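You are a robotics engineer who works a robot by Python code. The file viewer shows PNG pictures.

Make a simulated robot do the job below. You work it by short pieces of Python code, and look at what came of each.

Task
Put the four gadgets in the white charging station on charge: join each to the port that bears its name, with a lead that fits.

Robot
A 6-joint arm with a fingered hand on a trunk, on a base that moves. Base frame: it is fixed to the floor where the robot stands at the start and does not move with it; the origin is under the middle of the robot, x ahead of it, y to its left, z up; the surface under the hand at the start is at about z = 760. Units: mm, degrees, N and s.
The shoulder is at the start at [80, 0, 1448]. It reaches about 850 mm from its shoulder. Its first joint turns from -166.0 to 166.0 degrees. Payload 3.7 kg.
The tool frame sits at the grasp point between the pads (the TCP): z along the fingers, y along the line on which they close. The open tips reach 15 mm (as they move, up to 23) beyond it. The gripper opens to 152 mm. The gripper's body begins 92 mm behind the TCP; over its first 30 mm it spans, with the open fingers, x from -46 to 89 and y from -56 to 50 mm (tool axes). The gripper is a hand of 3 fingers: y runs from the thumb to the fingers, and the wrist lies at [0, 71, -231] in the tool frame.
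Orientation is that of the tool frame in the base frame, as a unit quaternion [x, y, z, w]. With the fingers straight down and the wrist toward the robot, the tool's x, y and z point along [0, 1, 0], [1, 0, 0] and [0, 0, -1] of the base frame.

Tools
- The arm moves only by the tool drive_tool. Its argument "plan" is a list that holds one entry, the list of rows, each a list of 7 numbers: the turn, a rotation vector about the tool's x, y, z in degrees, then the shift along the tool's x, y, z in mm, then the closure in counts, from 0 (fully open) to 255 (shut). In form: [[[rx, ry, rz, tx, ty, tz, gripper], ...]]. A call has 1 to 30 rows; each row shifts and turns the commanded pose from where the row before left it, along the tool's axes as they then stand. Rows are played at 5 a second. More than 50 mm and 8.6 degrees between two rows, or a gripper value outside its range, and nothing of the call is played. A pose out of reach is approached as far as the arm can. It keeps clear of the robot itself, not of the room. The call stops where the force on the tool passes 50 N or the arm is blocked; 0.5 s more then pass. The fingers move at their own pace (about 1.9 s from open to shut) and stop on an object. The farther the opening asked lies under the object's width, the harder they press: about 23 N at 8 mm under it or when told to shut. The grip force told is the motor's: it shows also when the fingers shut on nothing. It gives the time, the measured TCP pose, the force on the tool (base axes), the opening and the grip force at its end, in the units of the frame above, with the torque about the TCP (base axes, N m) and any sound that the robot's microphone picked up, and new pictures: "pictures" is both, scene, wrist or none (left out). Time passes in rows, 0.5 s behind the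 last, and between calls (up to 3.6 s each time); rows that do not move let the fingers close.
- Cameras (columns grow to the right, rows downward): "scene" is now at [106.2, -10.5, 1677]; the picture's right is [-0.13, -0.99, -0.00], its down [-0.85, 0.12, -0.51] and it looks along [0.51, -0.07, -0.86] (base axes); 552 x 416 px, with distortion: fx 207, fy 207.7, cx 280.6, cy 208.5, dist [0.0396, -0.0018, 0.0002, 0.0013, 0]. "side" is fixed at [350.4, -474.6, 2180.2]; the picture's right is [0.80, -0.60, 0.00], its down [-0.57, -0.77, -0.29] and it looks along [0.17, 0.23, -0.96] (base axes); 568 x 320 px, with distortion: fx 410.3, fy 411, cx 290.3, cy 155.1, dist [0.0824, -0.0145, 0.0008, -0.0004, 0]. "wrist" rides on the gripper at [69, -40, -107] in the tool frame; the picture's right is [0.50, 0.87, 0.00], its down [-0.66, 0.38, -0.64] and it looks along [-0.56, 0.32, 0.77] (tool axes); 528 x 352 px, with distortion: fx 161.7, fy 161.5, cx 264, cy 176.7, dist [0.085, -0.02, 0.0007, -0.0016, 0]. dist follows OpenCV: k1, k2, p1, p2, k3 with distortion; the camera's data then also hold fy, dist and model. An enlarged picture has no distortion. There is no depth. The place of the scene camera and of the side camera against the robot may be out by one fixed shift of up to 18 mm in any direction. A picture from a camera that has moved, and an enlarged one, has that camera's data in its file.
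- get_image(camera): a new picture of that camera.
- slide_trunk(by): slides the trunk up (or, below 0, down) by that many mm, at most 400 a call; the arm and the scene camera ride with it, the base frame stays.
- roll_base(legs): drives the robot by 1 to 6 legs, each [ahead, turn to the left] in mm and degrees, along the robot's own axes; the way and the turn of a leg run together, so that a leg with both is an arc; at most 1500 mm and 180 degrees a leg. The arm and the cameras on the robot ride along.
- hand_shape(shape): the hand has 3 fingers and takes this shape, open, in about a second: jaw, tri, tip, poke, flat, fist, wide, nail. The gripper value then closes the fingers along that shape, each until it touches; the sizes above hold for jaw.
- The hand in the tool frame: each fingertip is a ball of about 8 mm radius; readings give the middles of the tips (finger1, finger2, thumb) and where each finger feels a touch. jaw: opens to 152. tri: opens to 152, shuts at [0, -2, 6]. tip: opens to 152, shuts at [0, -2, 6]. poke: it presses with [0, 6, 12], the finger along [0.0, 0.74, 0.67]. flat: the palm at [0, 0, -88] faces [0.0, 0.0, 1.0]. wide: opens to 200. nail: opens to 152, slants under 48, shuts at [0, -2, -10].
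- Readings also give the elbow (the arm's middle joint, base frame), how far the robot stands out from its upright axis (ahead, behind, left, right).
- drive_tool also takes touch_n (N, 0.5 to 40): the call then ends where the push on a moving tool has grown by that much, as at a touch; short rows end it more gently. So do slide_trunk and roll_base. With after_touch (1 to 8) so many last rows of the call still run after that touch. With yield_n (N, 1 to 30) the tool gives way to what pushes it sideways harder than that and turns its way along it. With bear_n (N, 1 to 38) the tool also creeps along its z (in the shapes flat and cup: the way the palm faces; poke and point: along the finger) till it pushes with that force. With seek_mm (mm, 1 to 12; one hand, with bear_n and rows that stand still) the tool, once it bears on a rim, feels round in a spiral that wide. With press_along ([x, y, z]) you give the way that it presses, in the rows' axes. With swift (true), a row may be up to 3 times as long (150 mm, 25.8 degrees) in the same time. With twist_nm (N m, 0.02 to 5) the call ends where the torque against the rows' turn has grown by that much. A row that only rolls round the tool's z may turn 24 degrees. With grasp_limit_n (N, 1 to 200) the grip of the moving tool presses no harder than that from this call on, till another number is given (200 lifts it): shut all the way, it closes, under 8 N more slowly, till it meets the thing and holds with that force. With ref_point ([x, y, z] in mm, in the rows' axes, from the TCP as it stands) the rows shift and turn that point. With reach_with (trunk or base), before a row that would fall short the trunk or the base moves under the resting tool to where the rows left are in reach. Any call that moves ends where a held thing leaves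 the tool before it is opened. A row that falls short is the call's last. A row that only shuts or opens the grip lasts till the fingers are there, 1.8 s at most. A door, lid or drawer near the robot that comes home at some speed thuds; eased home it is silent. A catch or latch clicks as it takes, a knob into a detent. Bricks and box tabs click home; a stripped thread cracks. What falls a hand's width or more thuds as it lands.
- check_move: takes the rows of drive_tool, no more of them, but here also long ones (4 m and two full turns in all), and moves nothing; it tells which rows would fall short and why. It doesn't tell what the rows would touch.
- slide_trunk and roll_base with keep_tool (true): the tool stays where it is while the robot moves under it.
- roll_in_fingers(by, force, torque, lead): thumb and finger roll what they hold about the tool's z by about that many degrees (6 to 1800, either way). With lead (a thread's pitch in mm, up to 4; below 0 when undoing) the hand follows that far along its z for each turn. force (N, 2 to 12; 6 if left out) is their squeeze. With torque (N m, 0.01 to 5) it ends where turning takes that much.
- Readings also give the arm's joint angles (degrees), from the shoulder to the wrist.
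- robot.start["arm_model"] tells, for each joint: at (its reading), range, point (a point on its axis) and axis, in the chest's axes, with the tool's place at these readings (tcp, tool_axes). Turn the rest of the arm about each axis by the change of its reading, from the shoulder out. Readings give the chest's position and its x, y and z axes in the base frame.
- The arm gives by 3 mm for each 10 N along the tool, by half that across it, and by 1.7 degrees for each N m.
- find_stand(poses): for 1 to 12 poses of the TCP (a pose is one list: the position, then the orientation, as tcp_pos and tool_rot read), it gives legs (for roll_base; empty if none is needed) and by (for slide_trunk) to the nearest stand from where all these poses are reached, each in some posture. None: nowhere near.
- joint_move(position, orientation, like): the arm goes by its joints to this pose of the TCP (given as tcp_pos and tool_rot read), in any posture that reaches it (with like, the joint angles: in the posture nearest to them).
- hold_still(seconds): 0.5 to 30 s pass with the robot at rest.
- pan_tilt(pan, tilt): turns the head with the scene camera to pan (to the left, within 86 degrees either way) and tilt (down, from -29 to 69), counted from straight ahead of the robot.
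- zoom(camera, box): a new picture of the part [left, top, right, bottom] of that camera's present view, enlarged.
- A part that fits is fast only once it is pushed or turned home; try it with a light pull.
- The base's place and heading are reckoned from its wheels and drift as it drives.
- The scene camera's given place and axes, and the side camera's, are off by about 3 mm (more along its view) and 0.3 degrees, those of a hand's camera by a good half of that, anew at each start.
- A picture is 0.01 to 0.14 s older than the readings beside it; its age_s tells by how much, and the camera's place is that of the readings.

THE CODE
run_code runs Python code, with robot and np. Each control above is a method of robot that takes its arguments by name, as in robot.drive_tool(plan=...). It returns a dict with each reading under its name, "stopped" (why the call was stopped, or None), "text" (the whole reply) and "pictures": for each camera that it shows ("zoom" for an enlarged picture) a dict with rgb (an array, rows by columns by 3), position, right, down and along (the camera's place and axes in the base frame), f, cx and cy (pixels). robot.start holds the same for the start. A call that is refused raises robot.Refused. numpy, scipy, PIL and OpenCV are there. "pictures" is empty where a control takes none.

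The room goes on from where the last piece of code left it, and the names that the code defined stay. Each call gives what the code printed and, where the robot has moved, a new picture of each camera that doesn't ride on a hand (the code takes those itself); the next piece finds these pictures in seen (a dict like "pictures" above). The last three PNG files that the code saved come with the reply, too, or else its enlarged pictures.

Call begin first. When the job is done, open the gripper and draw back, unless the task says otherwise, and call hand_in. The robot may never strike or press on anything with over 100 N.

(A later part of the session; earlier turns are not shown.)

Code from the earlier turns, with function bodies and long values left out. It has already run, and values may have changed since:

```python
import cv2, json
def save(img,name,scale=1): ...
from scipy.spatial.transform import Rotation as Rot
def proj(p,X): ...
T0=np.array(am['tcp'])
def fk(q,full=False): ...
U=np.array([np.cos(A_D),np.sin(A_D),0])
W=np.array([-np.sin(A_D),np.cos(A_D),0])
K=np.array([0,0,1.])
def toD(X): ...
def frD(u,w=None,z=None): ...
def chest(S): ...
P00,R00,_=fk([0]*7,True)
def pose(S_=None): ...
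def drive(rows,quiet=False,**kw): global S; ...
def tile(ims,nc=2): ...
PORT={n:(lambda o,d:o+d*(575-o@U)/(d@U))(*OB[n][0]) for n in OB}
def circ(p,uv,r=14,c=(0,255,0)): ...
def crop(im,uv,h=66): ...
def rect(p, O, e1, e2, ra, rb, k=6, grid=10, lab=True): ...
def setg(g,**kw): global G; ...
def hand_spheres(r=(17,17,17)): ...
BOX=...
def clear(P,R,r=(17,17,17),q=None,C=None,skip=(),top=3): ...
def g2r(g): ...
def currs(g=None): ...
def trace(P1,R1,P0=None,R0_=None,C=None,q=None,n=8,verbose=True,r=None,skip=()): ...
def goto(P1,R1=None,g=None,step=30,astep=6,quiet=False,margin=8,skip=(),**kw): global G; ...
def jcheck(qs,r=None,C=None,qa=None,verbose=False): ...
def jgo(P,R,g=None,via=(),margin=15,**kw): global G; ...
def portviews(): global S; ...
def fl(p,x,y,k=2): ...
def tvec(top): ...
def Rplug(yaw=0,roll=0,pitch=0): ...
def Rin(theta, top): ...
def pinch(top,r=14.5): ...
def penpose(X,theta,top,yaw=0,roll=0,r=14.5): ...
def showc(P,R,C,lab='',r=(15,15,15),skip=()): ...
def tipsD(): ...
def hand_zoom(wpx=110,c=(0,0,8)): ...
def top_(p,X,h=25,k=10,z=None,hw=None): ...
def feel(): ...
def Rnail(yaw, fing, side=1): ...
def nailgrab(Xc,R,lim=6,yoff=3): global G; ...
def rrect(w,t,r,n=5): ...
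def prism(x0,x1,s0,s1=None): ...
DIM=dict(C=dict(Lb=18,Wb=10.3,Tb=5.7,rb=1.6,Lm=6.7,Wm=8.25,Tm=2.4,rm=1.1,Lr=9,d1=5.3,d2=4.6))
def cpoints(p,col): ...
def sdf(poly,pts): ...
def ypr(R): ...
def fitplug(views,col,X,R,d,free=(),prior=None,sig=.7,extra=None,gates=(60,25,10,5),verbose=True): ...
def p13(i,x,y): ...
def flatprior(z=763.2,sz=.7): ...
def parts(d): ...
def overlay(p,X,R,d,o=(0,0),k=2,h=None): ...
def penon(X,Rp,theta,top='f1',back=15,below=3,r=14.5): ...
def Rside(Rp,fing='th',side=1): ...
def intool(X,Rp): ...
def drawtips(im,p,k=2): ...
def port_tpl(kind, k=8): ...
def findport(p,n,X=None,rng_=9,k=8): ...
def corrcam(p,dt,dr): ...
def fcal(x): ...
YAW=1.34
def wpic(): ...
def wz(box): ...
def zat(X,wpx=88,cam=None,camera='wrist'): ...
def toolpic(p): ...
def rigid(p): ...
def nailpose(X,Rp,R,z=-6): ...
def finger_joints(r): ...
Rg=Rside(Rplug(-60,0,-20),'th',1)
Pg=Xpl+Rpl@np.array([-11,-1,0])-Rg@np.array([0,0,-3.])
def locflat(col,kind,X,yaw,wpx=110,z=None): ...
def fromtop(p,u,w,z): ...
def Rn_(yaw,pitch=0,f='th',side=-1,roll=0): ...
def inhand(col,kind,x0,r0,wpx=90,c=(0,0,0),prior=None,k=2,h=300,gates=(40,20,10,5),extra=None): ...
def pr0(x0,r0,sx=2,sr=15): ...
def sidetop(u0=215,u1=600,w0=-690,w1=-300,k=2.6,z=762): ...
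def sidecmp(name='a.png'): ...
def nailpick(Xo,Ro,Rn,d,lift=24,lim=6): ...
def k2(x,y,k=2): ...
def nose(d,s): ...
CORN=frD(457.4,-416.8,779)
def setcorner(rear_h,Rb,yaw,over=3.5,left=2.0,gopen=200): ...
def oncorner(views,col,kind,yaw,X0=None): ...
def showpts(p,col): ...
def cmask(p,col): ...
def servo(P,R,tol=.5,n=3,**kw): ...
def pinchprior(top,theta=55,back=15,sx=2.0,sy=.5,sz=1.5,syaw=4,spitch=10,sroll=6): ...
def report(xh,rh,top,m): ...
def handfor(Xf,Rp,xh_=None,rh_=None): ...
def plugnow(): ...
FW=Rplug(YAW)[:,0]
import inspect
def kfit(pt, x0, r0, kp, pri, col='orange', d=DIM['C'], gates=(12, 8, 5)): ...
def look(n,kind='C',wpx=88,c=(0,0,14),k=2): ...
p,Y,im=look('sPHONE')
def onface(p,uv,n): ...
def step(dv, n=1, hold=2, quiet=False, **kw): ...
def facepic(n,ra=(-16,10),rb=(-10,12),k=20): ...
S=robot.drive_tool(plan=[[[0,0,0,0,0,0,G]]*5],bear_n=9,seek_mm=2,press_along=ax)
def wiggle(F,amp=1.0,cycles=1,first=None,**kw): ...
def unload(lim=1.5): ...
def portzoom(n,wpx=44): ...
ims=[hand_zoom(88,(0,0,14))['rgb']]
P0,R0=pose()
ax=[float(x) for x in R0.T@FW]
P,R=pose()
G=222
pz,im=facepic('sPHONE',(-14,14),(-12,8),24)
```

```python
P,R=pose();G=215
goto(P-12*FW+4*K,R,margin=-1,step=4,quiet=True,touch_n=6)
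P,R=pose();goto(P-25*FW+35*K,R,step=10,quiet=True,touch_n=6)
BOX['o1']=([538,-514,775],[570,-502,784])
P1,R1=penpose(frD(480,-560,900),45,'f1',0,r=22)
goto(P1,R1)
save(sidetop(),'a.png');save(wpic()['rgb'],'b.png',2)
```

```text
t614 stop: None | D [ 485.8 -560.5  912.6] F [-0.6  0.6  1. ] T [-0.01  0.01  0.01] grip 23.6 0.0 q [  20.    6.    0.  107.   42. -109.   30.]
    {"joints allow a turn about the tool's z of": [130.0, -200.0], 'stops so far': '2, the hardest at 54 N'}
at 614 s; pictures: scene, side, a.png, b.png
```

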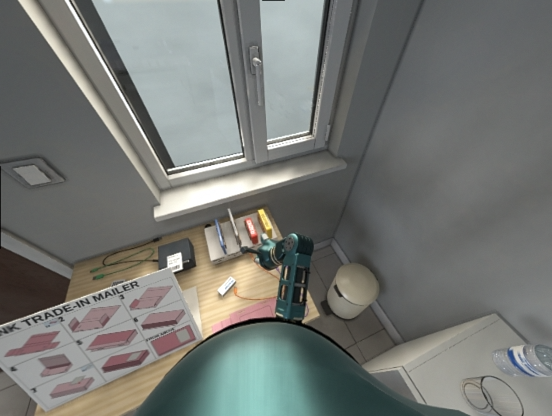

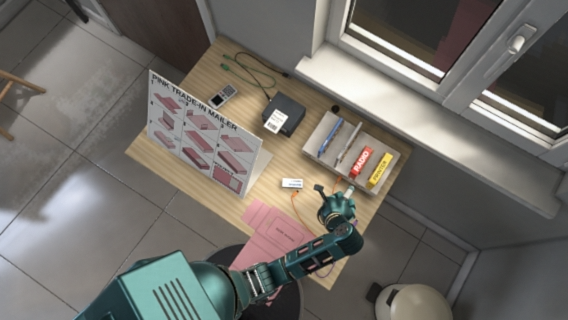

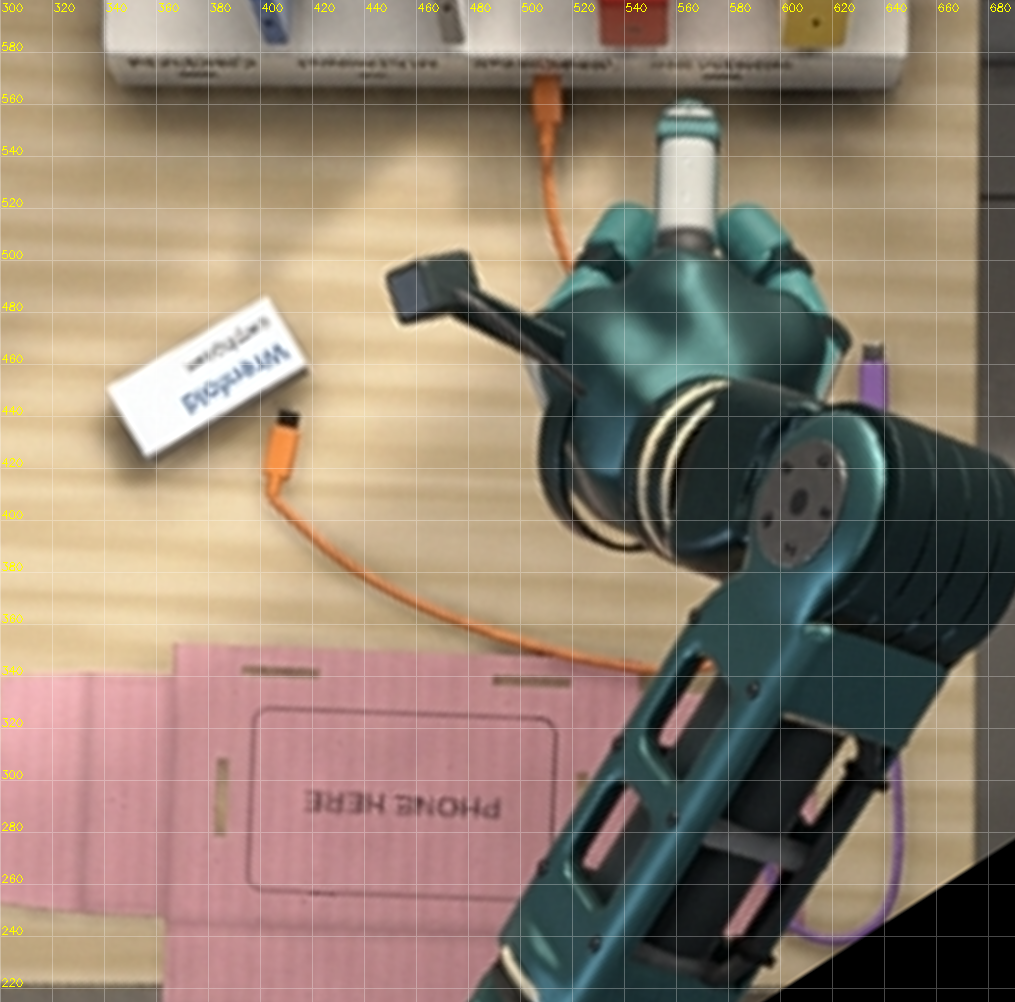

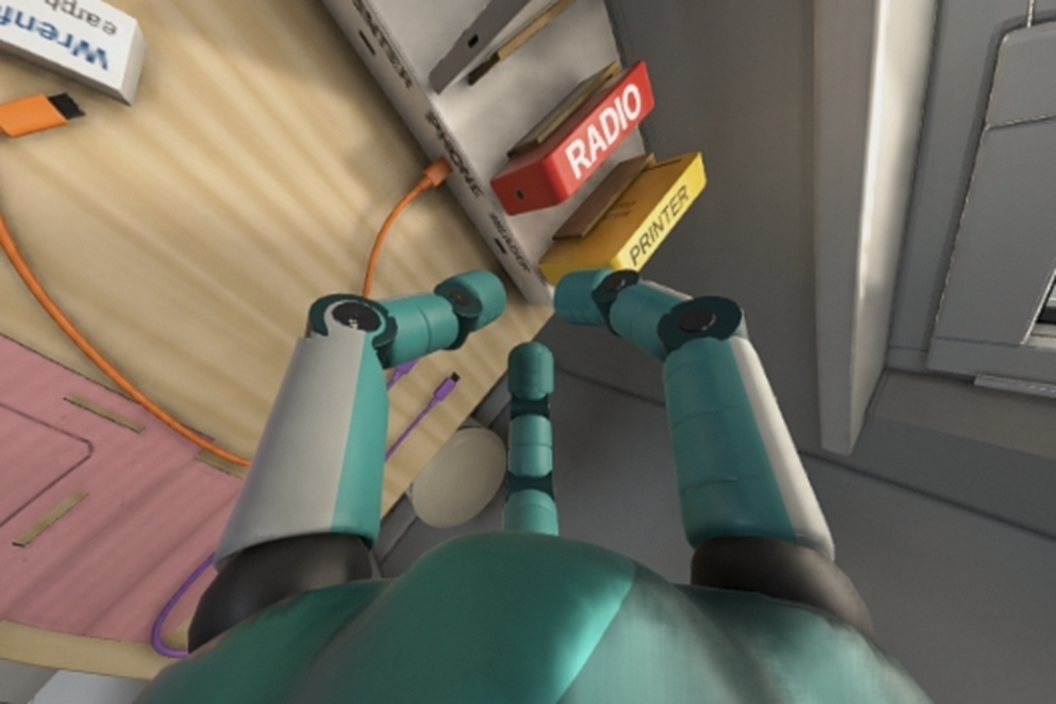

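```python
Rn=Rn_(3,0)
showc(frD(450,-594,900),Rn,chest(S));showc(frD(450,-594,765),Rn,chest(S),skip=('desk',));showc(frD(450,-633,765),Rn,chest(S),skip=('desk',))
print(trace(frD(440,-590,880),Rn,verbose=False))
goto(frD(440,-590,880),Rn,margin=15)
S=robot.hand_shape(shape='nail');setg(195)
p=wpic();save(rect(p,frD(0,0,762),-W,U,(420,690),(215,560),3,20),'a.png');save(p['rgb'],'b.png',2)
```

```text
[  -0.   17.    0.   98.  -39. -101. -117.] 14 [ 199. -476. 1050.] [ 446. -523. 1131.] [(89.8, 'printer', 'f2'), (94.8, 'radio', 'f2'), (106.3, 'reader', 'f2')]
 [ -0.  16.   0.  71. -40. -78. -98.] 37 [ 192. -475. 1047.] [ 446. -523.  996.] [(61.9, 'o1', 'f2'), (62.1, 'station', 'f2'), (67.3, 'radio', 'f2')]
 [   5.   17.    0.   68.  -39.  -74. -102.] 41 [ 199. -489. 1051.] [ 446. -562.  996.] [(62.1, 'station', 'f2'), (67.0, 'printer', 'f2'), (82.4, 'radio', 'f2')]
(np.float64(-14.629145728292912), (77.5, 'printer', 'f2'))
   0.12 [  21.   11.    0.  102.   35. -119.   12.] -4 [ 154. -504. 1038.] [ 370. -637. 1110.] [(78.8, 'radio', 'f1'), (80.5, 'printer', 'f1')]
   0.25 [  19.   15.    0.   98.   24. -127.   -8.] -12 [ 176. -515. 1047.] [ 394. -644. 1119.] [(81.4, 'printer', 'f2'), (83.0, 'radio', 'f1')]
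   0.38 [  17.   19.    0.   95.   10. -130.  -30.] -15 [ 195. -519. 1055.] [ 418. -640. 1126.] [(81.5, 'printer', 'f2'), (89.5, 'radio', 'f2')]
   0.5 [  14.   21.    0.   92.   -5. -129.  -51.] -14 [ 209. -517. 1060.] [ 439. -625. 1131.] [(82.3, 'printer', 'f2'), (90.0, 'radio', 'f2')]
   0.62 [  10.   22.    0.   92.  -17. -124.  -70.] -9 [ 216. -509. 1062.] [ 452. -603. 1132.] [(80.0, 'printer', 'f2'), (91.3, 'radio', 'f2')]
   0.75 [   6.   21.    0.   92.  -27. -117.  -87.] -2 [ 215. -498. 1059.] [ 457. -575. 1129.] [(77.5, 'printer', 'f2'), (90.7, 'radio', 'f2')]
   0.88 [   3.   18.    0.   95.  -35. -109. -101.] 6 [ 204. -485. 1053.] [ 452. -546. 1122.] [(78.6, 'printer', 'f2'), (86.8, 'radio', 'f2')]
   1.0 [  -1.   14.    0.   98.  -39.  -99. -114.] 16 [ 185. -473. 1044.] [ 436. -519. 1111.] [(87.6, 'printer', 'f2'), (87.7, 'radio', 'f2')]
Traceback (most recent call last):
  File "code128", line 4, in <module>
    goto(frD(440,-590,880),Rn,margin=15)
    ~~~~^^^^^^^^^^^^^^^^^^^^^^^^^^^^^^^^
  File "code26", line 29, in goto
    trace(P1,R1,skip=skip); raise Exception('refused path: joint margin %s clearance %s'%(m,c))
                            ^^^^^^^^^^^^^^^^^^^^^^^^^^^^^^^^^^^^^^^^^^^^^^^^^^^^^^^^^^^^^^^^^^^
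Exception: refused path: joint margin -14.71500614152012 clearance (77.1, 'printer', 'f1')
at 614 s; pictures: none, as the robot has not moved
```

```python
jgo(frD(440,-590,880),Rn)
S=robot.hand_shape(shape='nail');setg(195)
p=wpic();save(rect(p,frD(0,0,762),-W,U,(420,690),(215,560),3,20),'a.png');save(p['rgb'],'b.png',2)
```

```text
t623 stop: None | D [ 440.1 -590.2  879.5] F [ 0.3 -0.4  0. ] T [ 0.01  0.01 -0.02] grip 23.6 0.0 q [  -1.   14.    0.   98.  -39.  -99. -114.]
    {"joints allow a turn about the tool's z of": [30.0, -60.0], 'stops so far': '2, the hardest at 54 N'}
at 627 s; pictures: scene, side, a.png, b.png
```

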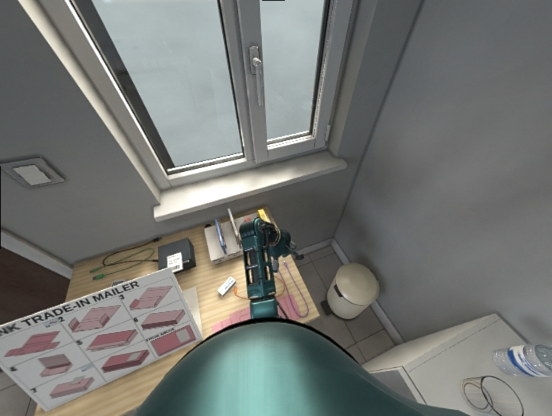

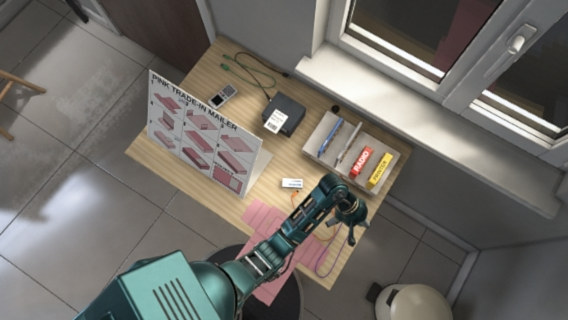

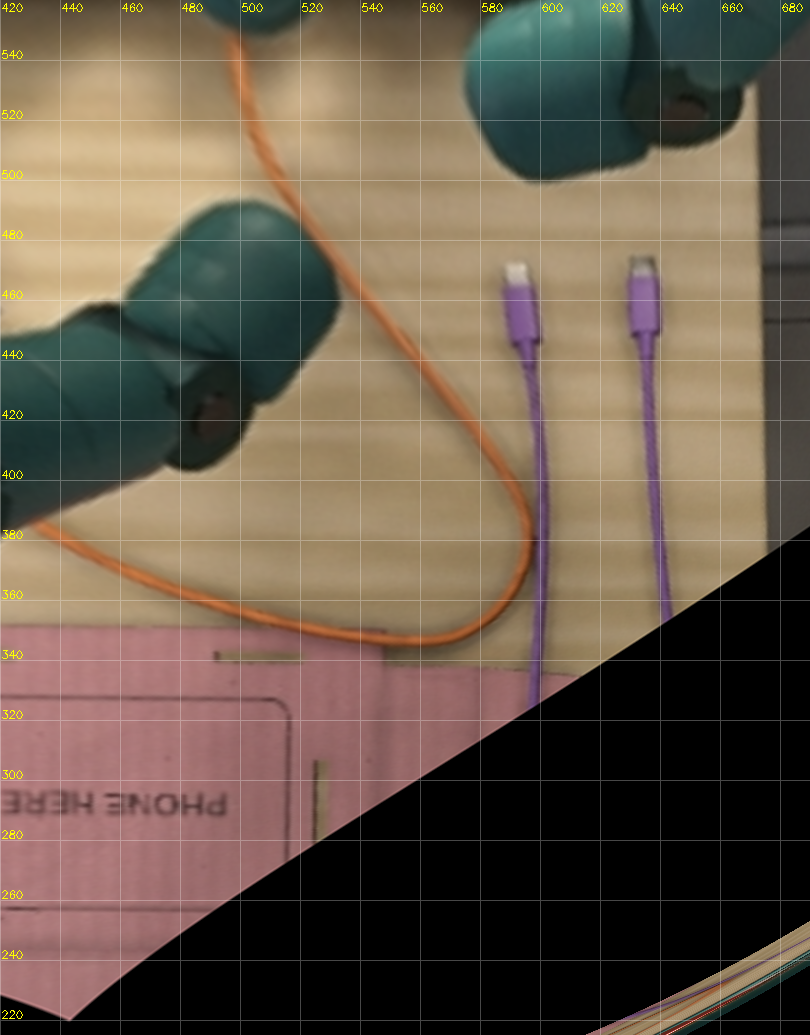

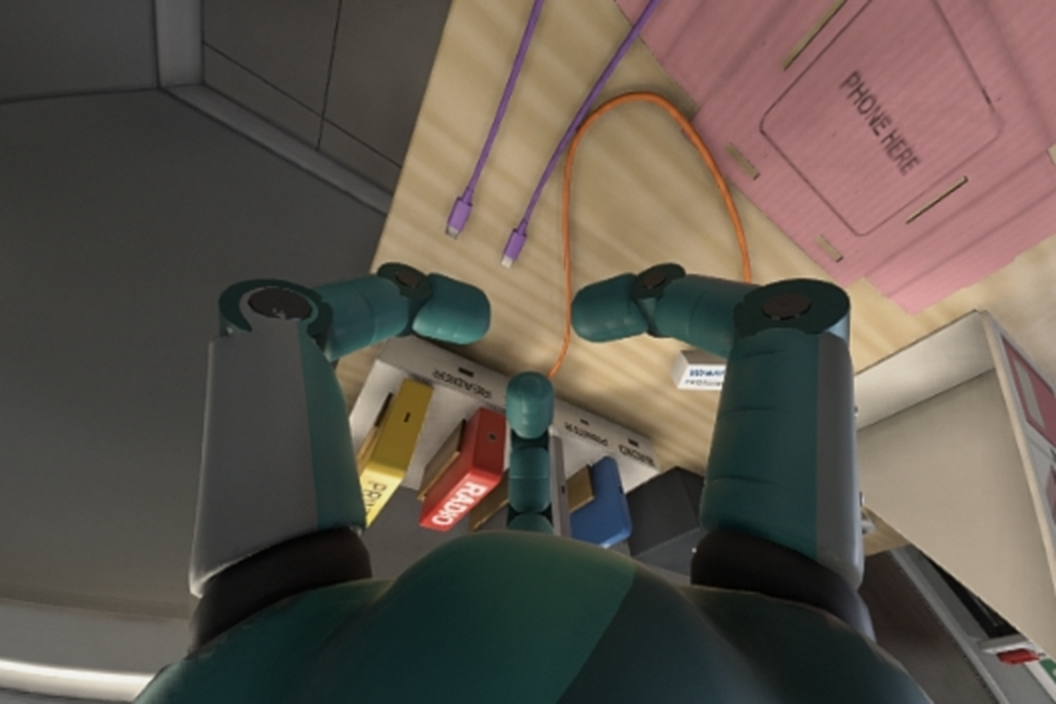

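```python
Rn=Rn_(8,0)
goto(frD(455,-594,795)+3*Rn[:,1],Rn,g=200);feel()
Xo,Ro,im=locflat('purple','C',frD(464,-593,763),8)
p=rigid(wpic());save(im,'a.png')
p=rigid(zat(frD(450,-590,763),170));im=top_(p,frD(450,-590,762),50,7)
save(im,'b.png')
```

```text
t628 stop: None | D [ 454.6 -590.9  795.8] F [-0.5  1.3 -0.4] T [-0.01 -0.02 -0.02] grip 31.1 0.1 q [  -1.   15.    0.   79.  -38.  -82. -107.]
    {"joints allow a turn about the tool's z of": [80.0, -50.0], 'stops so far': '2, the hardest at 54 N'}
tips [[21.4, 12.3, -10.1], [-20.9, 12.2, -10.0], [-0.2, -23.1, -9.1]] touch None
  tipsD [[431.9, -581.6, 806.1], [473.8, -576.0, 805.6], [458.0, -613.8, 804.8]]  touchD []
fit D [ 464.7 -591.6  763. ] ypr [8.3 0.  0. ] n [148] cost 1.7 sd [0.23 0.21 0.3  0.5  0.7  0.56] {} off mm [[-0.0, -0.0]]
at 628 s; pictures: scene, side, a.png, b.png
```

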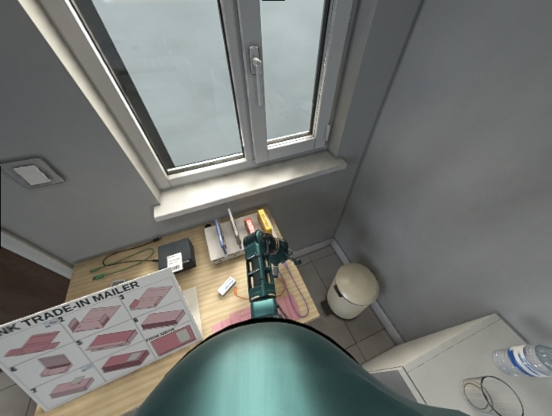

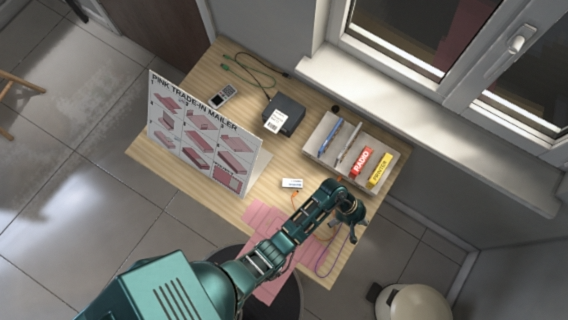

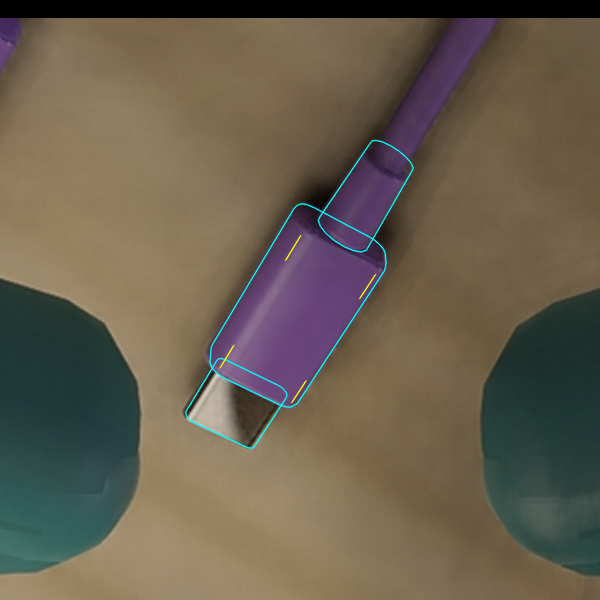

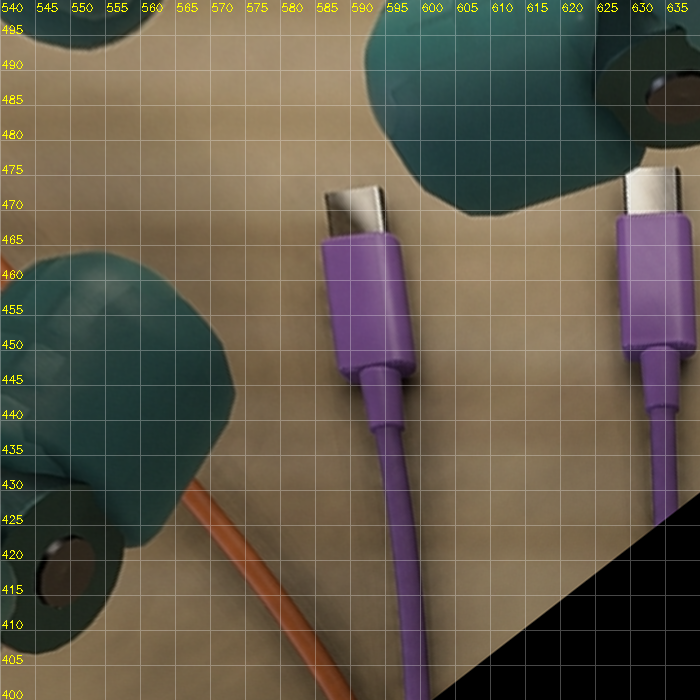

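```python
setg(204)
nailpick(Xo,Ro,Rn,DIM['C'],lift=30)
P,R=pose();x0=R.T@(Xo-P);x0[2]=0;r0=R.T@Ro
r0=Rn.T@Ro;x0=np.array([5.5,-4.3,0])+18.6*r0[:,0]
xn,rn,im,pt=inhand('purple','C',x0,r0,110,prior=lambda X,R:np.array([((X-9*R[:,0])[2]-0)/1.5]))
print('rear',xn-18.6*rn[:,0],'ypr in Rn',ypr(Rn@rn));save(im,'a.png')
```

```text
t630 stop: None | D [ 452.9 -590.   768.1] F [ 0.6  0.1 -0.1] T [-0.01 -0.03  0.  ] grip 31.2 0.1 q [  -1.   14.    0.   73.  -39.  -76. -103.]
    {"joints allow a turn about the tool's z of": [290.0, -50.0], 'stops so far': '2, the hardest at 54 N'}
t633 stop: stopped in row 10: the force on the tool changed by as much as was asked; the commanded pose now lies on the row's line, as far along as the tool got | D [ 455.2 -591.6  759. ] F [0.9 0.1 1.1] T [-0.07 -0.02  0.03] grip 31.0 0.0 q [  -1.   15.    0.   70.  -39.  -74. -102.]
    {'touch': [None, None, [0.1, -39.4, -5.9]], "joints allow a turn about the tool's z of": [100.0, -50.0], 'stops so far': '2, the hardest at 54 N', 'stopped in row 10': "the force on the tool changed by as much as was asked; the commanded pose now lies on the row's line, as far along as the tool got"}
tips [[20.6, 12.3, -9.6], [-20.9, 12.2, -10.0], [0.2, -22.7, -9.7]] touch [None, None, [0.1, -39.4, -5.9]]
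  tipsD [[433.0, -582.3, 768.5], [474.1, -576.4, 769.0], [458.3, -614.0, 768.8]]  touchD [None, None, [460.8, -630.6, 765.1]]
t636 stop: None | D [ 455.2 -591.4  759. ] F [-0.2 -0.8  3.3] T [-0.05  0.01  0.02] grip 10.0 6.2 q [  -1.   15.    0.   70.  -39.  -74. -102.]
    {'mean force': [-0.19, -1.22, 2.91], 'touch': [[7.7, 1.0, -3.8], [-9.3, 1.0, -4.7], [-0.6, -9.0, -4.4]], "joints allow a turn about the tool's z of": [100.0, -50.0], 'stops so far': '2, the hardest at 54 N'}
tips [[11.3, 7.3, -9.9], [-10.5, 5.6, -9.8], [0.2, -13.8, -9.2]] touch [[7.7, 1.0, -3.8], [-9.3, 1.0, -4.7], [-0.6, -9.0, -4.4]]
  tipsD [[442.9, -585.7, 768.8], [464.8, -584.3, 768.8], [457.0, -605.0, 768.3]]  touchD [[447.4, -591.5, 762.8], [464.3, -589.0, 763.7], [457.1, -600.2, 763.4]]
tips [[11.1, 5.6, -10.4], [-10.0, 5.7, -9.9], [-0.4, -14.9, -9.9]] touch [[7.5, 1.0, -3.7], [-8.0, -1.1, -4.0], [-1.7, -8.5, -5.4]]
  tipsD [[442.5, -587.8, 798.2], [463.3, -584.7, 797.8], [456.8, -606.4, 797.9]]  touchD [[446.7, -591.9, 791.6], [462.4, -591.7, 791.9], [457.2, -599.9, 793.3]]
in hand: front [-14.46  -4.35  -2.42] f [-0.95 -0.16 -0.27] l [-0.25  0.9   0.36]
rear [ 3.21 -1.35  2.53] ypr in Rn [ -1.66  15.43 -21.97]
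at 638 s; pictures: scene, side, a.png
```

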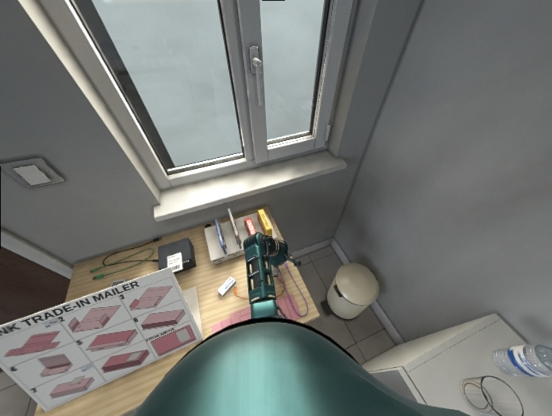

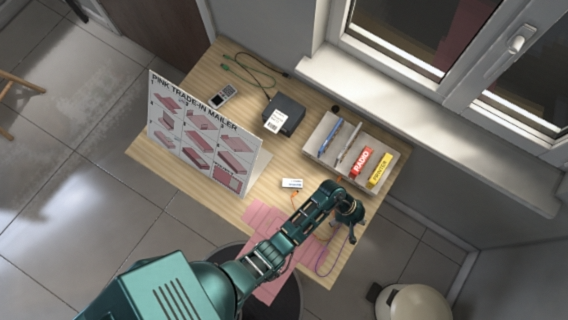

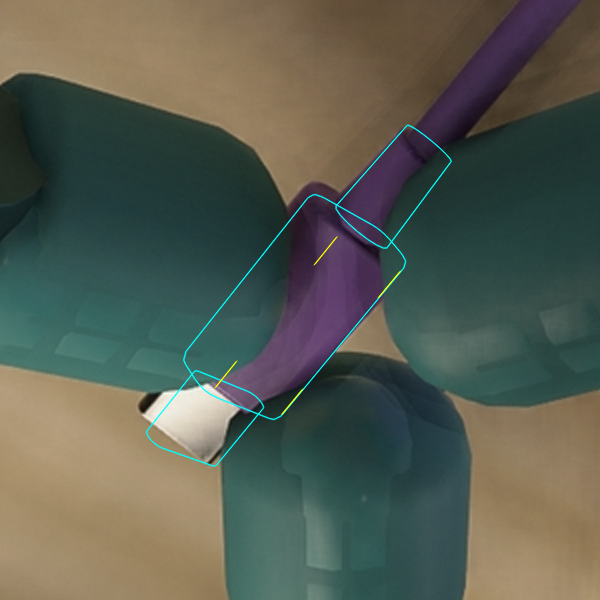

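```python
def innails(col,kind,Rn,r0=None,rear=(5.5,-4.3),zc=-4.5,kp=None):
    d=DIM[kind];Rn0=Rn_(0,0);r0=Rn0.T@Rplug(-6) if r0 is None else r0;x0=np.array([*rear,zc])+d['Lb']*r0[:,0]
    pri=lambda X,R:np.r_[((X-d['Lb']/2*R[:,0])[2]-zc)/1.0,ypr(Rn0@R)[1:]/8]
    xn,rn,im,pt=inhand(col,kind,x0,r0,110,prior=pri,gates=(30,15,8,5),extra=kp)
    print('rear',xn-d['Lb']*rn[:,0],'ypr rel',ypr(Rn0@rn));return xn,rn,im
xn,rn,im=innails('purple','C',Rn);save(im,'a.png')
Rb=Rn_(70,0)
print(trace(frD(460,-412,800),Rb))
```

```text
in hand: front [-12.41  -6.33  -4.45] f [-0.99 -0.12 -0.  ] l [-0.12  0.99  0.02]
rear [ 6.05 -4.06 -4.37] ypr rel [-7.02  0.27 -1.18]
   0.12 [  -4.   12.    0.   81.  -37.  -77. -110.] 38 [ 173. -466. 1040.] [ 434. -501. 1020.] [(31.3, 'desk', 'f1'), (54.2, 'o1', 'f2')]
   0.25 [  -6.   10.    0.   84.  -36.  -75. -115.] 40 [ 164. -459. 1037.] [ 426. -482. 1021.] [(32.9, 'desk', 'f1'), (55.3, 'o1', 'f2')]
   0.38 [  -9.    9.    0.   86.  -34.  -73. -120.] 42 [ 155. -454. 1034.] [ 419. -464. 1023.] [(34.4, 'desk', 'f1'), (60.4, 'o1', 'f2')]
   0.5 [ -12.    7.    0.   88.  -32.  -71. -125.] 44 [ 148. -450. 1033.] [ 412. -447. 1024.] [(35.9, 'desk', 'f1'), (49.5, 'ear', 'f2')]
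   0.62 [ -15.    6.    0.   90.  -30.  -69. -129.] 43 [ 142. -447. 1031.] [ 406. -431. 1026.] [(33.2, 'ear', 'f2'), (37.4, 'desk', 'f1')]
   0.75 [ -17.    6.    0.   91.  -28.  -67. -134.] 38 [ 138. -444. 1031.] [ 401. -416. 1027.] [(23.5, 'ear', 'f2'), (39.0, 'desk', 'f1')]
   0.88 [ -20.    5.    0.   92.  -25.  -65. -140.] 32 [ 135. -441. 1030.] [ 397. -401. 1029.] [(21.9, 'ear', 'f2'), (40.5, 'desk', 'f1')]
   1.0 [ -22.    5.    0.   92.  -22.  -64. -145.] 27 [ 134. -439. 1030.] [ 394. -388. 1031.] [(23.0, 'ear', 'f2'), (41.6, 'phone', 'th')]
(np.float64(26.800953363468636), (21.9, 'ear', 'f2'))
at 638 s; pictures: a.png
```

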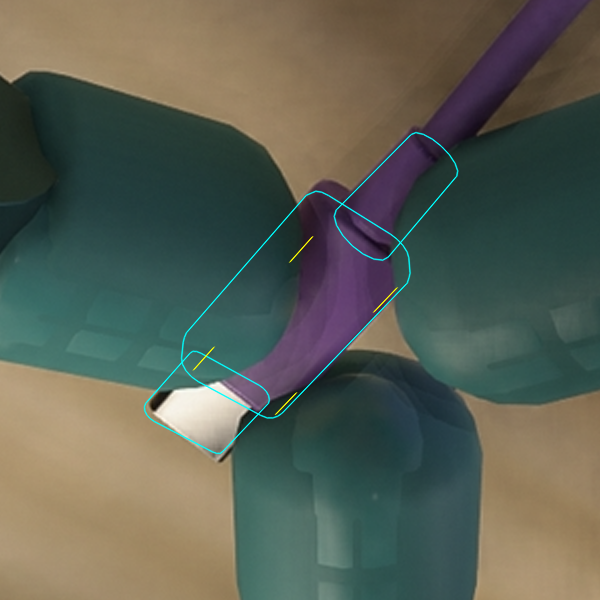

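```python
rear=(5.5,-4.3);Rp=Rplug(64);T=CORN+Rp@np.array([-3.5,2,0])-Rb@np.array([*rear,0]);T[2]=805
goto(T,Rb,step=12,astep=4,quiet=True);T[2]=788;goto(T,Rb,step=5,margin=2)
pz=hand_zoom(130,(0,0,0));p=rigid(pz);print(toD(pz['position']-p['position']))
im=overlay(p,pose()[0]+pose()[1]@xn,pose()[1]@rn,DIM['C'],k=2)
for pp,c in ((p,(255,0,0)),(pz,(0,255,0))):
    uv=(proj(pp,CORN)+.5)*2;cv2.circle(im,(int(uv[0]),int(uv[1])),4,c,1)
save(im,'a.png')
```

```text
t642 stop: None | D [ 449.2 -411.2  788.2] F [ 0.9 -1.2  1.1] T [-0.03  0.01  0.01] grip 8.8 4.7 q [ -23.    4.    0.   92.  -22.  -62. -144.]
    {'touch': [[7.4, 0.6, -3.3], [-7.9, -1.2, -4.5], [-2.3, -9.9, -4.8]], "joints allow a turn about the tool's z of": [100.0, -20.0], 'stops so far': '2, the hardest at 54 N'}
[ 2.63 -2.31  1.3 ]
at 642 s; pictures: scene, side, a.png
```

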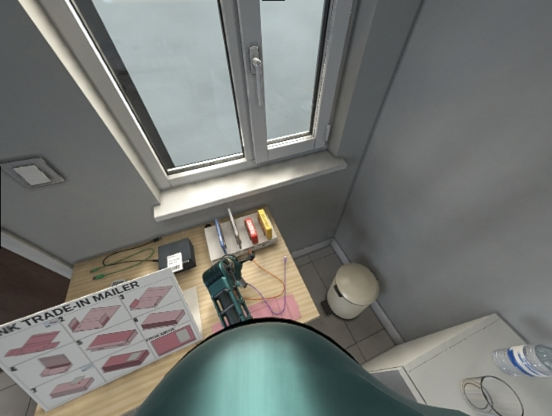

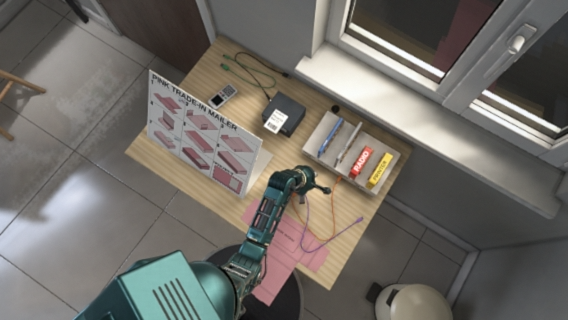

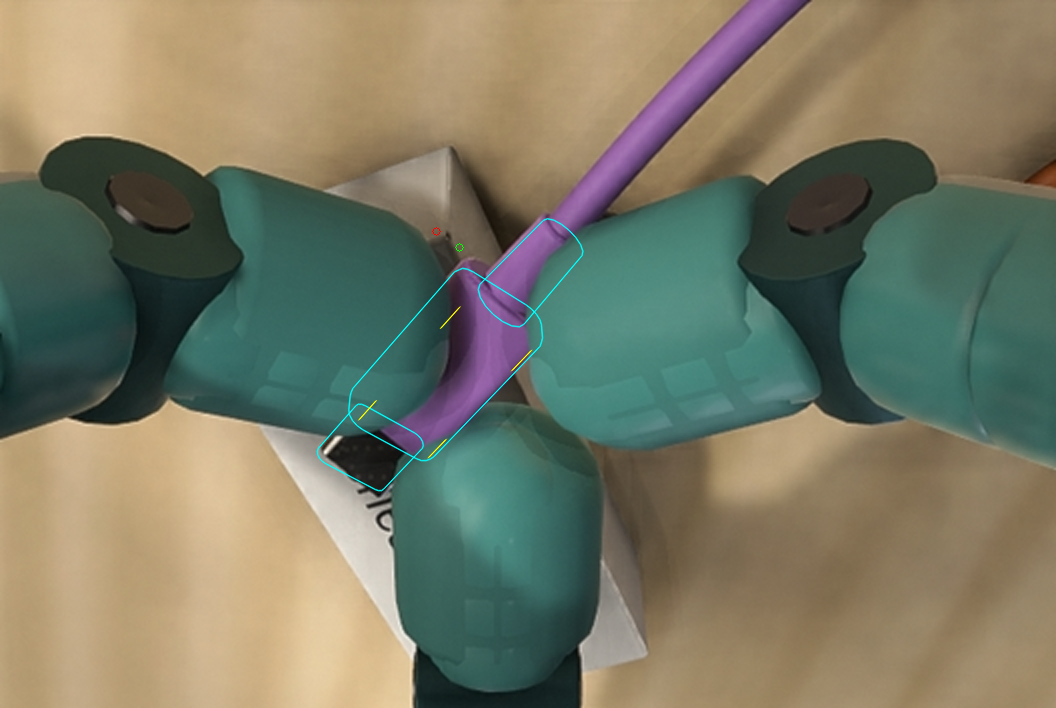

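```python
z1,z2=setcorner((5.5,-4.3),Rb,64)
Xc,Rc,im=oncorner([z2],'purple','C',58)
save(tile([z1['rgb'],z2['rgb']]),'a.png',1.2);save(im,'b.png')
```

```text
xy err [0.76 0.39]
t646 stop: stopped in row 3: the force on the tool changed by as much as was asked; the commanded pose now lies on the row's line, as far along as the tool got | D [ 450.5 -412.6  780.5] F [ 0.6 -0.   1.1] T [-0.03  0.01 -0.03] grip 9.2 4.6 q [ -22.    4.    0.   90.  -22.  -60. -144.]
    {'touch': [[7.0, 1.6, -4.2], [-8.6, -1.4, -5.5], [-2.8, -8.9, -4.2]], "joints allow a turn about the tool's z of": [110.0, -20.0], 'stops so far': '2, the hardest at 54 N', 'stopped in row 3': "the force on the tool changed by as much as was asked; the commanded pose now lies on the row's line, as far along as the tool got"}
tips [[11.1, 5.6, -10.4], [-10.0, 5.7, -9.9], [-0.4, -14.9, -9.9]] touch [[7.0, 1.6, -4.2], [-8.6, -1.4, -5.5], [-2.8, -8.9, -4.2]]
  tipsD [[441.6, -421.3, 790.9], [448.5, -401.3, 790.5], [464.7, -417.3, 790.3]]  touchD [[446.7, -418.7, 784.7], [454.7, -405.0, 786.0], [459.9, -413.0, 784.7]]
fit D [ 462.3 -403.1  782.3] ypr [56.3  1.8  1. ] n [180] cost 3.9 sd [0.22 0.41 0.52 2.73 2.47 1.19] {} off mm [[-0.0, 0.0]]
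corner in plug frame (from rear): [ 4.37 -3.59 -2.79]
at 648 s; pictures: scene, side, a.png, b.png
```

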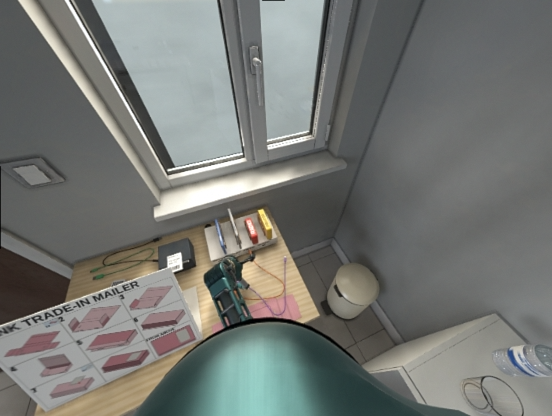

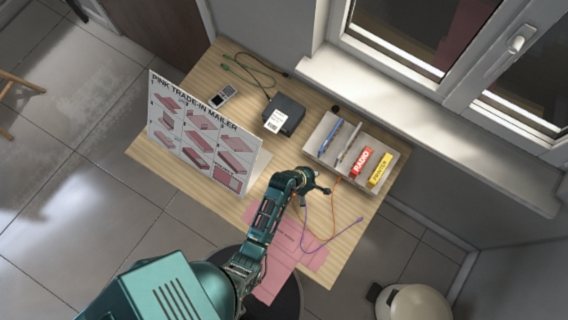

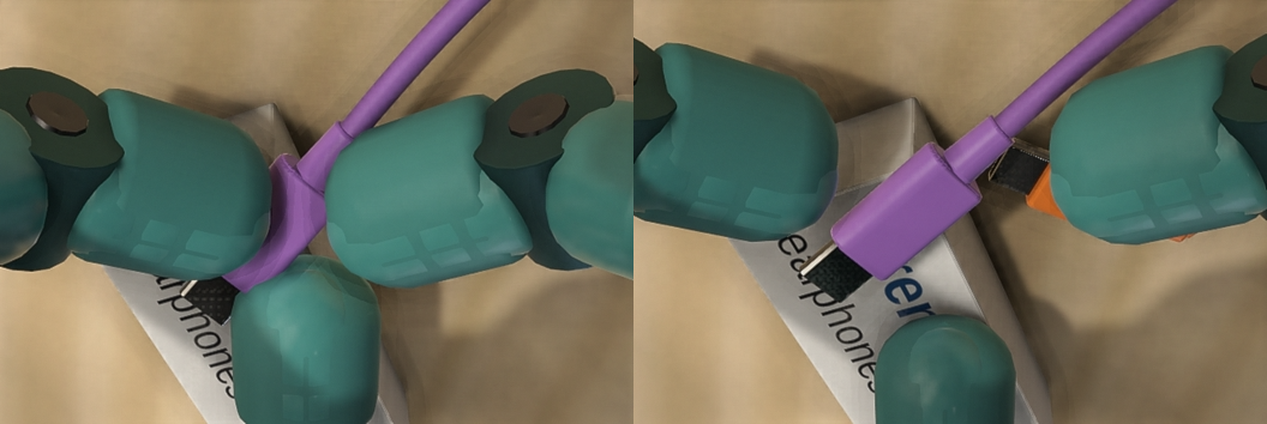

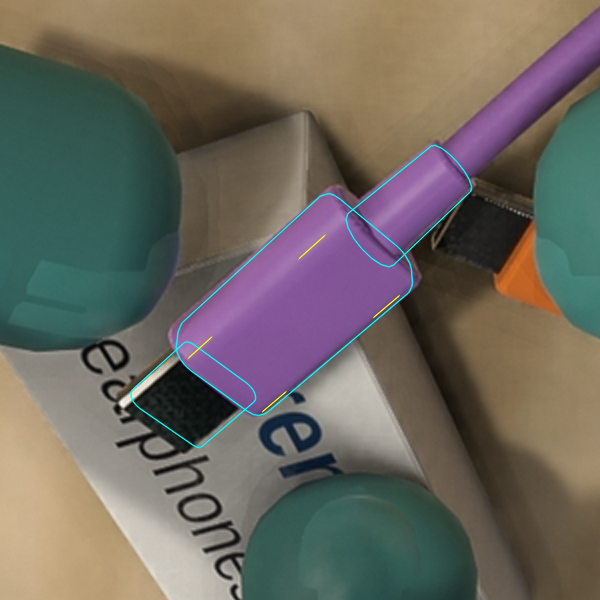

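```python
P,R=pose();goto(P+[0,0,15],R,step=5,margin=-1,quiet=True);goto(P+[0,0,70],R,quiet=True)
v1=z2
S=robot.hand_shape(shape='tip');setg(205)
Pv,Rv=penpose(frD(430,-470,850),55,'f1',20,r=22)
jgo(Pv,Rv)
Pg,Rg=penon(Xc,Rplug(58),60,'f1',15,0,14.5)
showc(Pg,Rg,chest(S),r=(22,22,22),skip=('ear',))
Pa=Pg-22*Rg[:,2]+8*K
print(trace(Pa,Rg,verbose=False,n=12))
```

```text
[ -22.    4.    0.  104.  -19.  -75. -146.] [ 447. -408.  846.] (-17.0, 'phone', 'palm')
[ -21.    4.    0.  104.  -18.  -75. -143.] [ 445. -404.  844.] (-18.4, 'phone', 'palm')
[ -20.    4.    0.  104.  -16.  -76. -140.] [ 443. -400.  842.] (-18.2, 'phone', 'palm')
[ -19.    4.    0.  104.  -15.  -77. -137.] [ 441. -397.  841.] (-16.1, 'phone', 'palm')
[ -18.    4.    0.  104.  -14.  -77. -134.] [ 439. -393.  840.] (-12.4, 'phone', 'palm')
[ -18.    3.    0.  104.  -12.  -78. -131.] [ 438. -390.  840.] (-11.1, 'reader', 'palm')
[ -17.    3.    0.  104.  -11.  -78. -128.] [ 437. -386.  839.] (-17.9, 'reader', 'palm')
[ -16.    3.    0.  104.  -10.  -79. -125.] [ 436. -383.  839.] (-25.2, 'reader', 'wrist')
[ -15.    3.    0.  104.   -8.  -80. -122.] [ 436. -381.  840.] (-35.0, 'reader', 'wrist')
[ -14.    2.    0.  104.   -7.  -80. -119.] [ 436. -378.  840.] (-40.2, 'reader', 'wrist')
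[ -13.    2.    0.  104.   -6.  -81. -116.] [ 436. -376.  841.] (-36.0, 'reader', 'wrist')
[ -13.    2.    0.  104.   -4.  -81. -113.] [ 436. -374.  842.] (-26.7, 'reader', 'wrist')
[ -12.    2.    0.  104.   -3.  -82. -110.] [ 437. -372.  844.] (-17.9, 'reader', 'wrist')
[ -11.    2.    0.  104.   -2.  -83. -107.] [ 438. -370.  845.] (-11.3, 'radio', 'wrist')
[ -10.    1.    0.  104.   -0.  -83. -104.] [ 439. -369.  847.] (-19.5, 'radio', 'wrist')
[  -9.    1.    0.  104.    1.  -84. -101.] [ 440. -369.  849.] (-22.0, 'radio', 'wrist')
[ -8.   1.   0. 104.   2. -84. -98.] [ 441. -368.  851.] (-19.9, 'radio', 'wrist')
[ -8.   1.   0. 104.   4. -85. -95.] [ 442. -368.  853.] (-28.2, 'printer', 'wrist')
[ -7.   0.   0. 104.   5. -86. -92.] [ 444. -368.  855.] (-34.4, 'printer', 'wrist')
[ -6.   0.   0. 104.   6. -86. -89.] [ 445. -369.  857.] (-28.9, 'printer', 'wrist')
[ -5.   0.   0. 104.   8. -87. -86.] [ 447. -370.  859.] (-18.4, 'printer', 'wrist')
[ -4.  -0.   0. 104.   9. -87. -83.] [ 448. -371.  861.] (-7.0, 'printer', 'wrist')
[ -3.  -0.   0. 104.  10. -88. -80.] [ 450. -373.  863.] (4.8, 'printer', 'wrist')
[ -2.  -1.   0. 104.  11. -89. -77.] [ 451. -375.  864.] (10.4, 'ear', 'th')
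[ -2.  -1.   0. 104.  13. -89. -74.] [ 453. -377.  866.] (10.5, 'ear', 'th')
[ -1.  -1.   0. 104.  14. -90. -71.] [ 454. -380.  868.] (10.8, 'ear', 'th')
[  0.  -1.   0. 104.  15. -90. -68.] [ 456. -383.  869.] (5.1, 'desk', 'wrist')
[  1.  -2.   0. 104.  17. -91. -65.] [ 457. -386.  871.] (-2.3, 'desk', 'wrist')
[  2.  -2.   0. 104.  18. -92. -62.] [ 458. -389.  872.] (-9.4, 'desk', 'wrist')
[  3.  -2.   0. 104.  19. -92. -59.] [ 459. -393.  873.] (-16.1, 'desk', 'wrist')
[  3.  -2.   0. 104.  21. -93. -56.] [ 460. -396.  874.] (-22.3, 'desk', 'wrist')
[  4.  -2.   0. 104.  22. -93. -53.] [ 461. -400.  875.] (-28.2, 'desk', 'wrist')
[  5.  -3.   0. 104.  23. -94. -50.] [ 461. -404.  875.] (-33.5, 'desk', 'wrist')
[  6.  -3.   0. 104.  25. -94. -47.] [ 461. -408.  876.] (-38.3, 'desk', 'wrist')
[  7.  -3.   0. 104.  26. -95. -44.] [ 461. -413.  876.] (-42.5, 'desk', 'wrist')
[  8.  -3.   0. 104.  27. -96. -41.] [ 461. -417.  876.] (-46.2, 'desk', 'wrist')
[  8.  -3.   0. 104.  29. -96. -38.] [ 461. -421.  876.] (-49.2, 'desk', 'wrist')
[  9.  -4.   0. 104.  30. -97. -35.] [ 460. -426.  876.] (-51.6, 'desk', 'wrist')
[ 10.  -4.   0. 104.  31. -97. -32.] [ 459. -430.  875.] (-53.4, 'desk', 'wrist')
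[ 11.  -4.   0. 104.  33. -98. -29.] [ 458. -434.  875.] (-54.5, 'desk', 'wrist')
[ 12.  -4.   0. 104.  34. -99. -26.] [ 456. -439.  874.] (-54.9, 'desk', 'wrist')
[ 13.  -5.   0. 104.  35. -99. -23.] [ 454. -443.  873.] (-54.6, 'desk', 'wrist')
[  14.   -5.    0.  104.   37. -100.  -20.] [ 452. -447.  872.] (-53.6, 'desk', 'wrist')
[  14.   -5.    0.  104.   38. -100.  -17.] [ 450. -450.  871.] (-52.0, 'desk', 'wrist')
[  15.   -5.    0.  104.   39. -101.  -14.] [ 448. -454.  870.] (-49.6, 'desk', 'wrist')
[  16.   -5.    0.  104.   41. -102.  -11.] [ 445. -458.  868.] (-46.5, 'desk', 'wrist')
[  17.   -6.    0.  104.   42. -102.   -8.] [ 442. -461.  867.] (-42.8, 'desk', 'wrist')
[  18.   -6.    0.  104.   43. -103.   -5.] [ 438. -464.  865.] (-38.3, 'desk', 'wrist')
[  19.   -6.    0.  104.   44. -103.   -2.] [ 435. -467.  864.] (-33.3, 'desk', 'wrist')
[  19.   -6.    0.  104.   46. -104.    1.] [ 431. -469.  863.] (-27.4, 'desk', 'wrist')
Traceback (most recent call last):
  File "code135", line 5, in <module>
    jgo(Pv,Rv)
    ~~~^^^^^^^
  File "code26", line 47, in jgo
    jcheck(qs,verbose=True);raise Exception('refused %s'%(c,))
                            ^^^^^^^^^^^^^^^^^^^^^^^^^^^^^^^^^^
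Exception: refused (-54.9, 'desk', 'wrist')
at 654 s; pictures: scene, side
```

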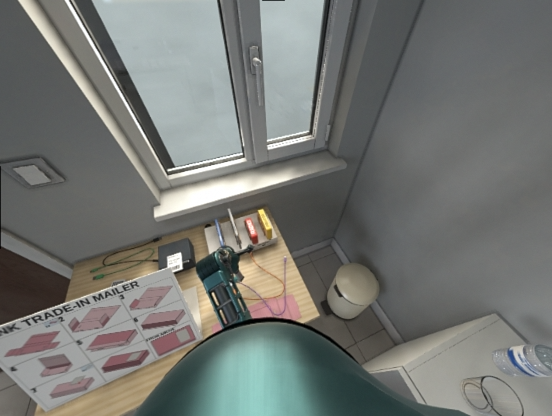

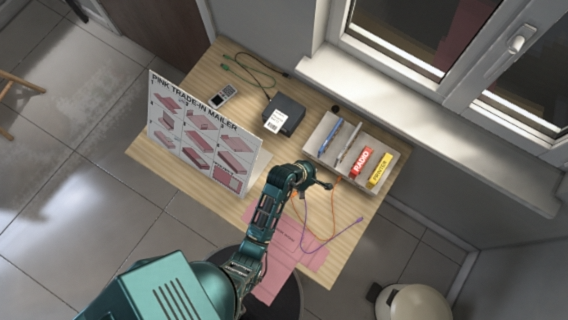

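```python
print(robot.start['arm_model'].keys())
import dis,builtins,types
used=set()
for n,f in list(globals().items()):
    if isinstance(f,types.FunctionType) and f.__globals__ is globals():
        def walk(c):
            for i in dis.get_instructions(c):
                if i.opname=='LOAD_GLOBAL' and not hasattr(builtins,i.argval) and not callable(globals().get(i.argval)) and not isinstance(globals().get(i.argval),types.ModuleType): used.add((i.argval))
            for k in c.co_consts:
                if isinstance(k,types.CodeType): walk(k)
        walk(f.__code__)
print(sorted(used))
```

```text
dict_keys(['at', 'range', 'point', 'axis', 'slides', 'tcp', 'tool_axes'])
['AT', 'AX', 'BLK', 'BOX', 'CAM_P', 'CAM_R', 'CDR', 'CDT', 'CORN', 'DIM', 'FANG', 'FW', 'G', 'HV', 'IDX', 'K', 'KIND', 'LW', 'NAMES', 'PORT', 'PT', 'R0', 'R00', 'RB', 'RD', 'RNG', 'S', 'SHAPE', 'SIDEOFF', 'T0', 'TOPA', 'U', 'W', 'WR', 'YAW', 'names', 'obs', 'ref1', 'rh', 'robot', 'xh']
at 654 s; pictures: none, as the robot has not moved
```

```python
R0=np.array(robot.start['arm_model']['tool_axes'],float).T
print(np.abs(fk(np.zeros(7))[1]-R00).max(),T0,robot.start['arm_model']['tcp'])
C=chest(S);pp,RR=fk(np.array(S['joint angles']));print(C[0]+C[1]@pp-pose()[0],np.degrees(Rot.from_matrix((C[1]@RR).T@pose()[1]).magnitude()))
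_R0=R0.copy()
src=inspect.getsource(fk).replace('R@R0','R@_R0');exec(src)
jgo(Pv,Rv)
Pg,Rg=penon(Xc,Rplug(58),60,'f1',15,0,14.5)
showc(Pg,Rg,chest(S),r=(22,22,22),skip=('ear',))
Pa=Pg-22*Rg[:,2]+8*K
print(trace(Pa,Rg,verbose=False,n=12))
```

```text
0.0 [ 463.2 -251.  -525. ] [463.2, -251.0, -525.0]
[ 0.03 -1.03  0.75] 0.07493506141149937
t663 stop: None | D [ 431.9 -467.4  861.2] F [-0.1  0.1  0. ] T [ 0.01 -0.01  0.01] grip 28.7 0.0 q [  19.   -7.    0.  104.   46. -103.    1.]
    {"joints allow a turn about the tool's z of": [130.0, -130.0], 'stops so far': '2, the hardest at 54 N'}
 [  13.   17.    0.   55.   36. -105.  -42.] 10 [ 191. -506. 1051.] [ 409. -604.  938.] [(11.1, 'desk', 'f2'), (61.1, 'o1', 'f2'), (85.6, 'station', 'f2')]
(np.float64(3.259978224741886), (11.4, 'ear', 'th'))
at 663 s; pictures: scene, side
```

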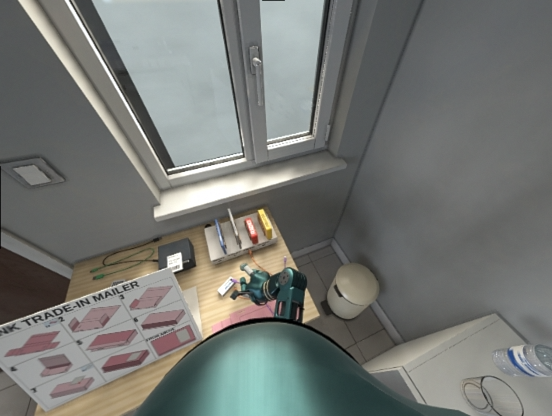

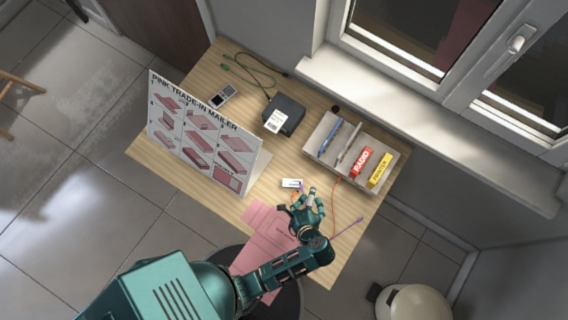

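```python
goto(Pa,Rg,step=20,astep=5,touch_n=5)
v2=rigid(hand_zoom(100,(0,0,25)))
def cornerfit(views,col,kind,X0,R0_):
    d=DIM[kind]
    def pri(X,R):
        c=R.T@(CORN-X);return np.array([(c[2]+d['Tb']/2)/1.0,(ypr(R)[1]-8)/8,ypr(R)[2]/8])
    X_,R_,d,off=fitplug(views,col,X0,R0_,d,prior=pri,sig=.9 if len(views)>1 else .01,gates=(40,20,10,5))
    print('corner in plug frame (from rear):',R_.T@(CORN-X_)+[d['Lb'],0,0])
    return X_,R_,off,tile([overlay(p,X_,R_,d,o,2,300) for p,o in zip(views,off)],len(views))
Xc,Rc,off,im=cornerfit([v1,v2],'purple','C',Xc,Rc);save(im,'a.png');save(drawtips(overlay(v2,Xc,Rc,DIM['C'],off[1]),v2),'b.png')
```

```text
t666 stop: None | D [ 444.4 -434.5  810.5] F [-0.9 -0.8  0.5] T [ 0.01 -0.01  0.02] grip 28.7 0.1 q [  16.   15.    0.   63.   36. -112.  -41.]
    {"joints allow a turn about the tool's z of": [20.0, -130.0], 'stops so far': '2, the hardest at 54 N'}
fit D [ 463.4 -405.4  784.7] ypr [51.8 10.9 -4.1] n [189, 100] cost 6.3 sd [0.67 0.73 0.72 3.5  0.86 0.44] {} off mm [[0.3, 1.0], [0.0, 1.0]]
corner in plug frame (from rear): [ 5.12 -2.11 -3.38]
at 666 s; pictures: scene, side, a.png, b.png
```

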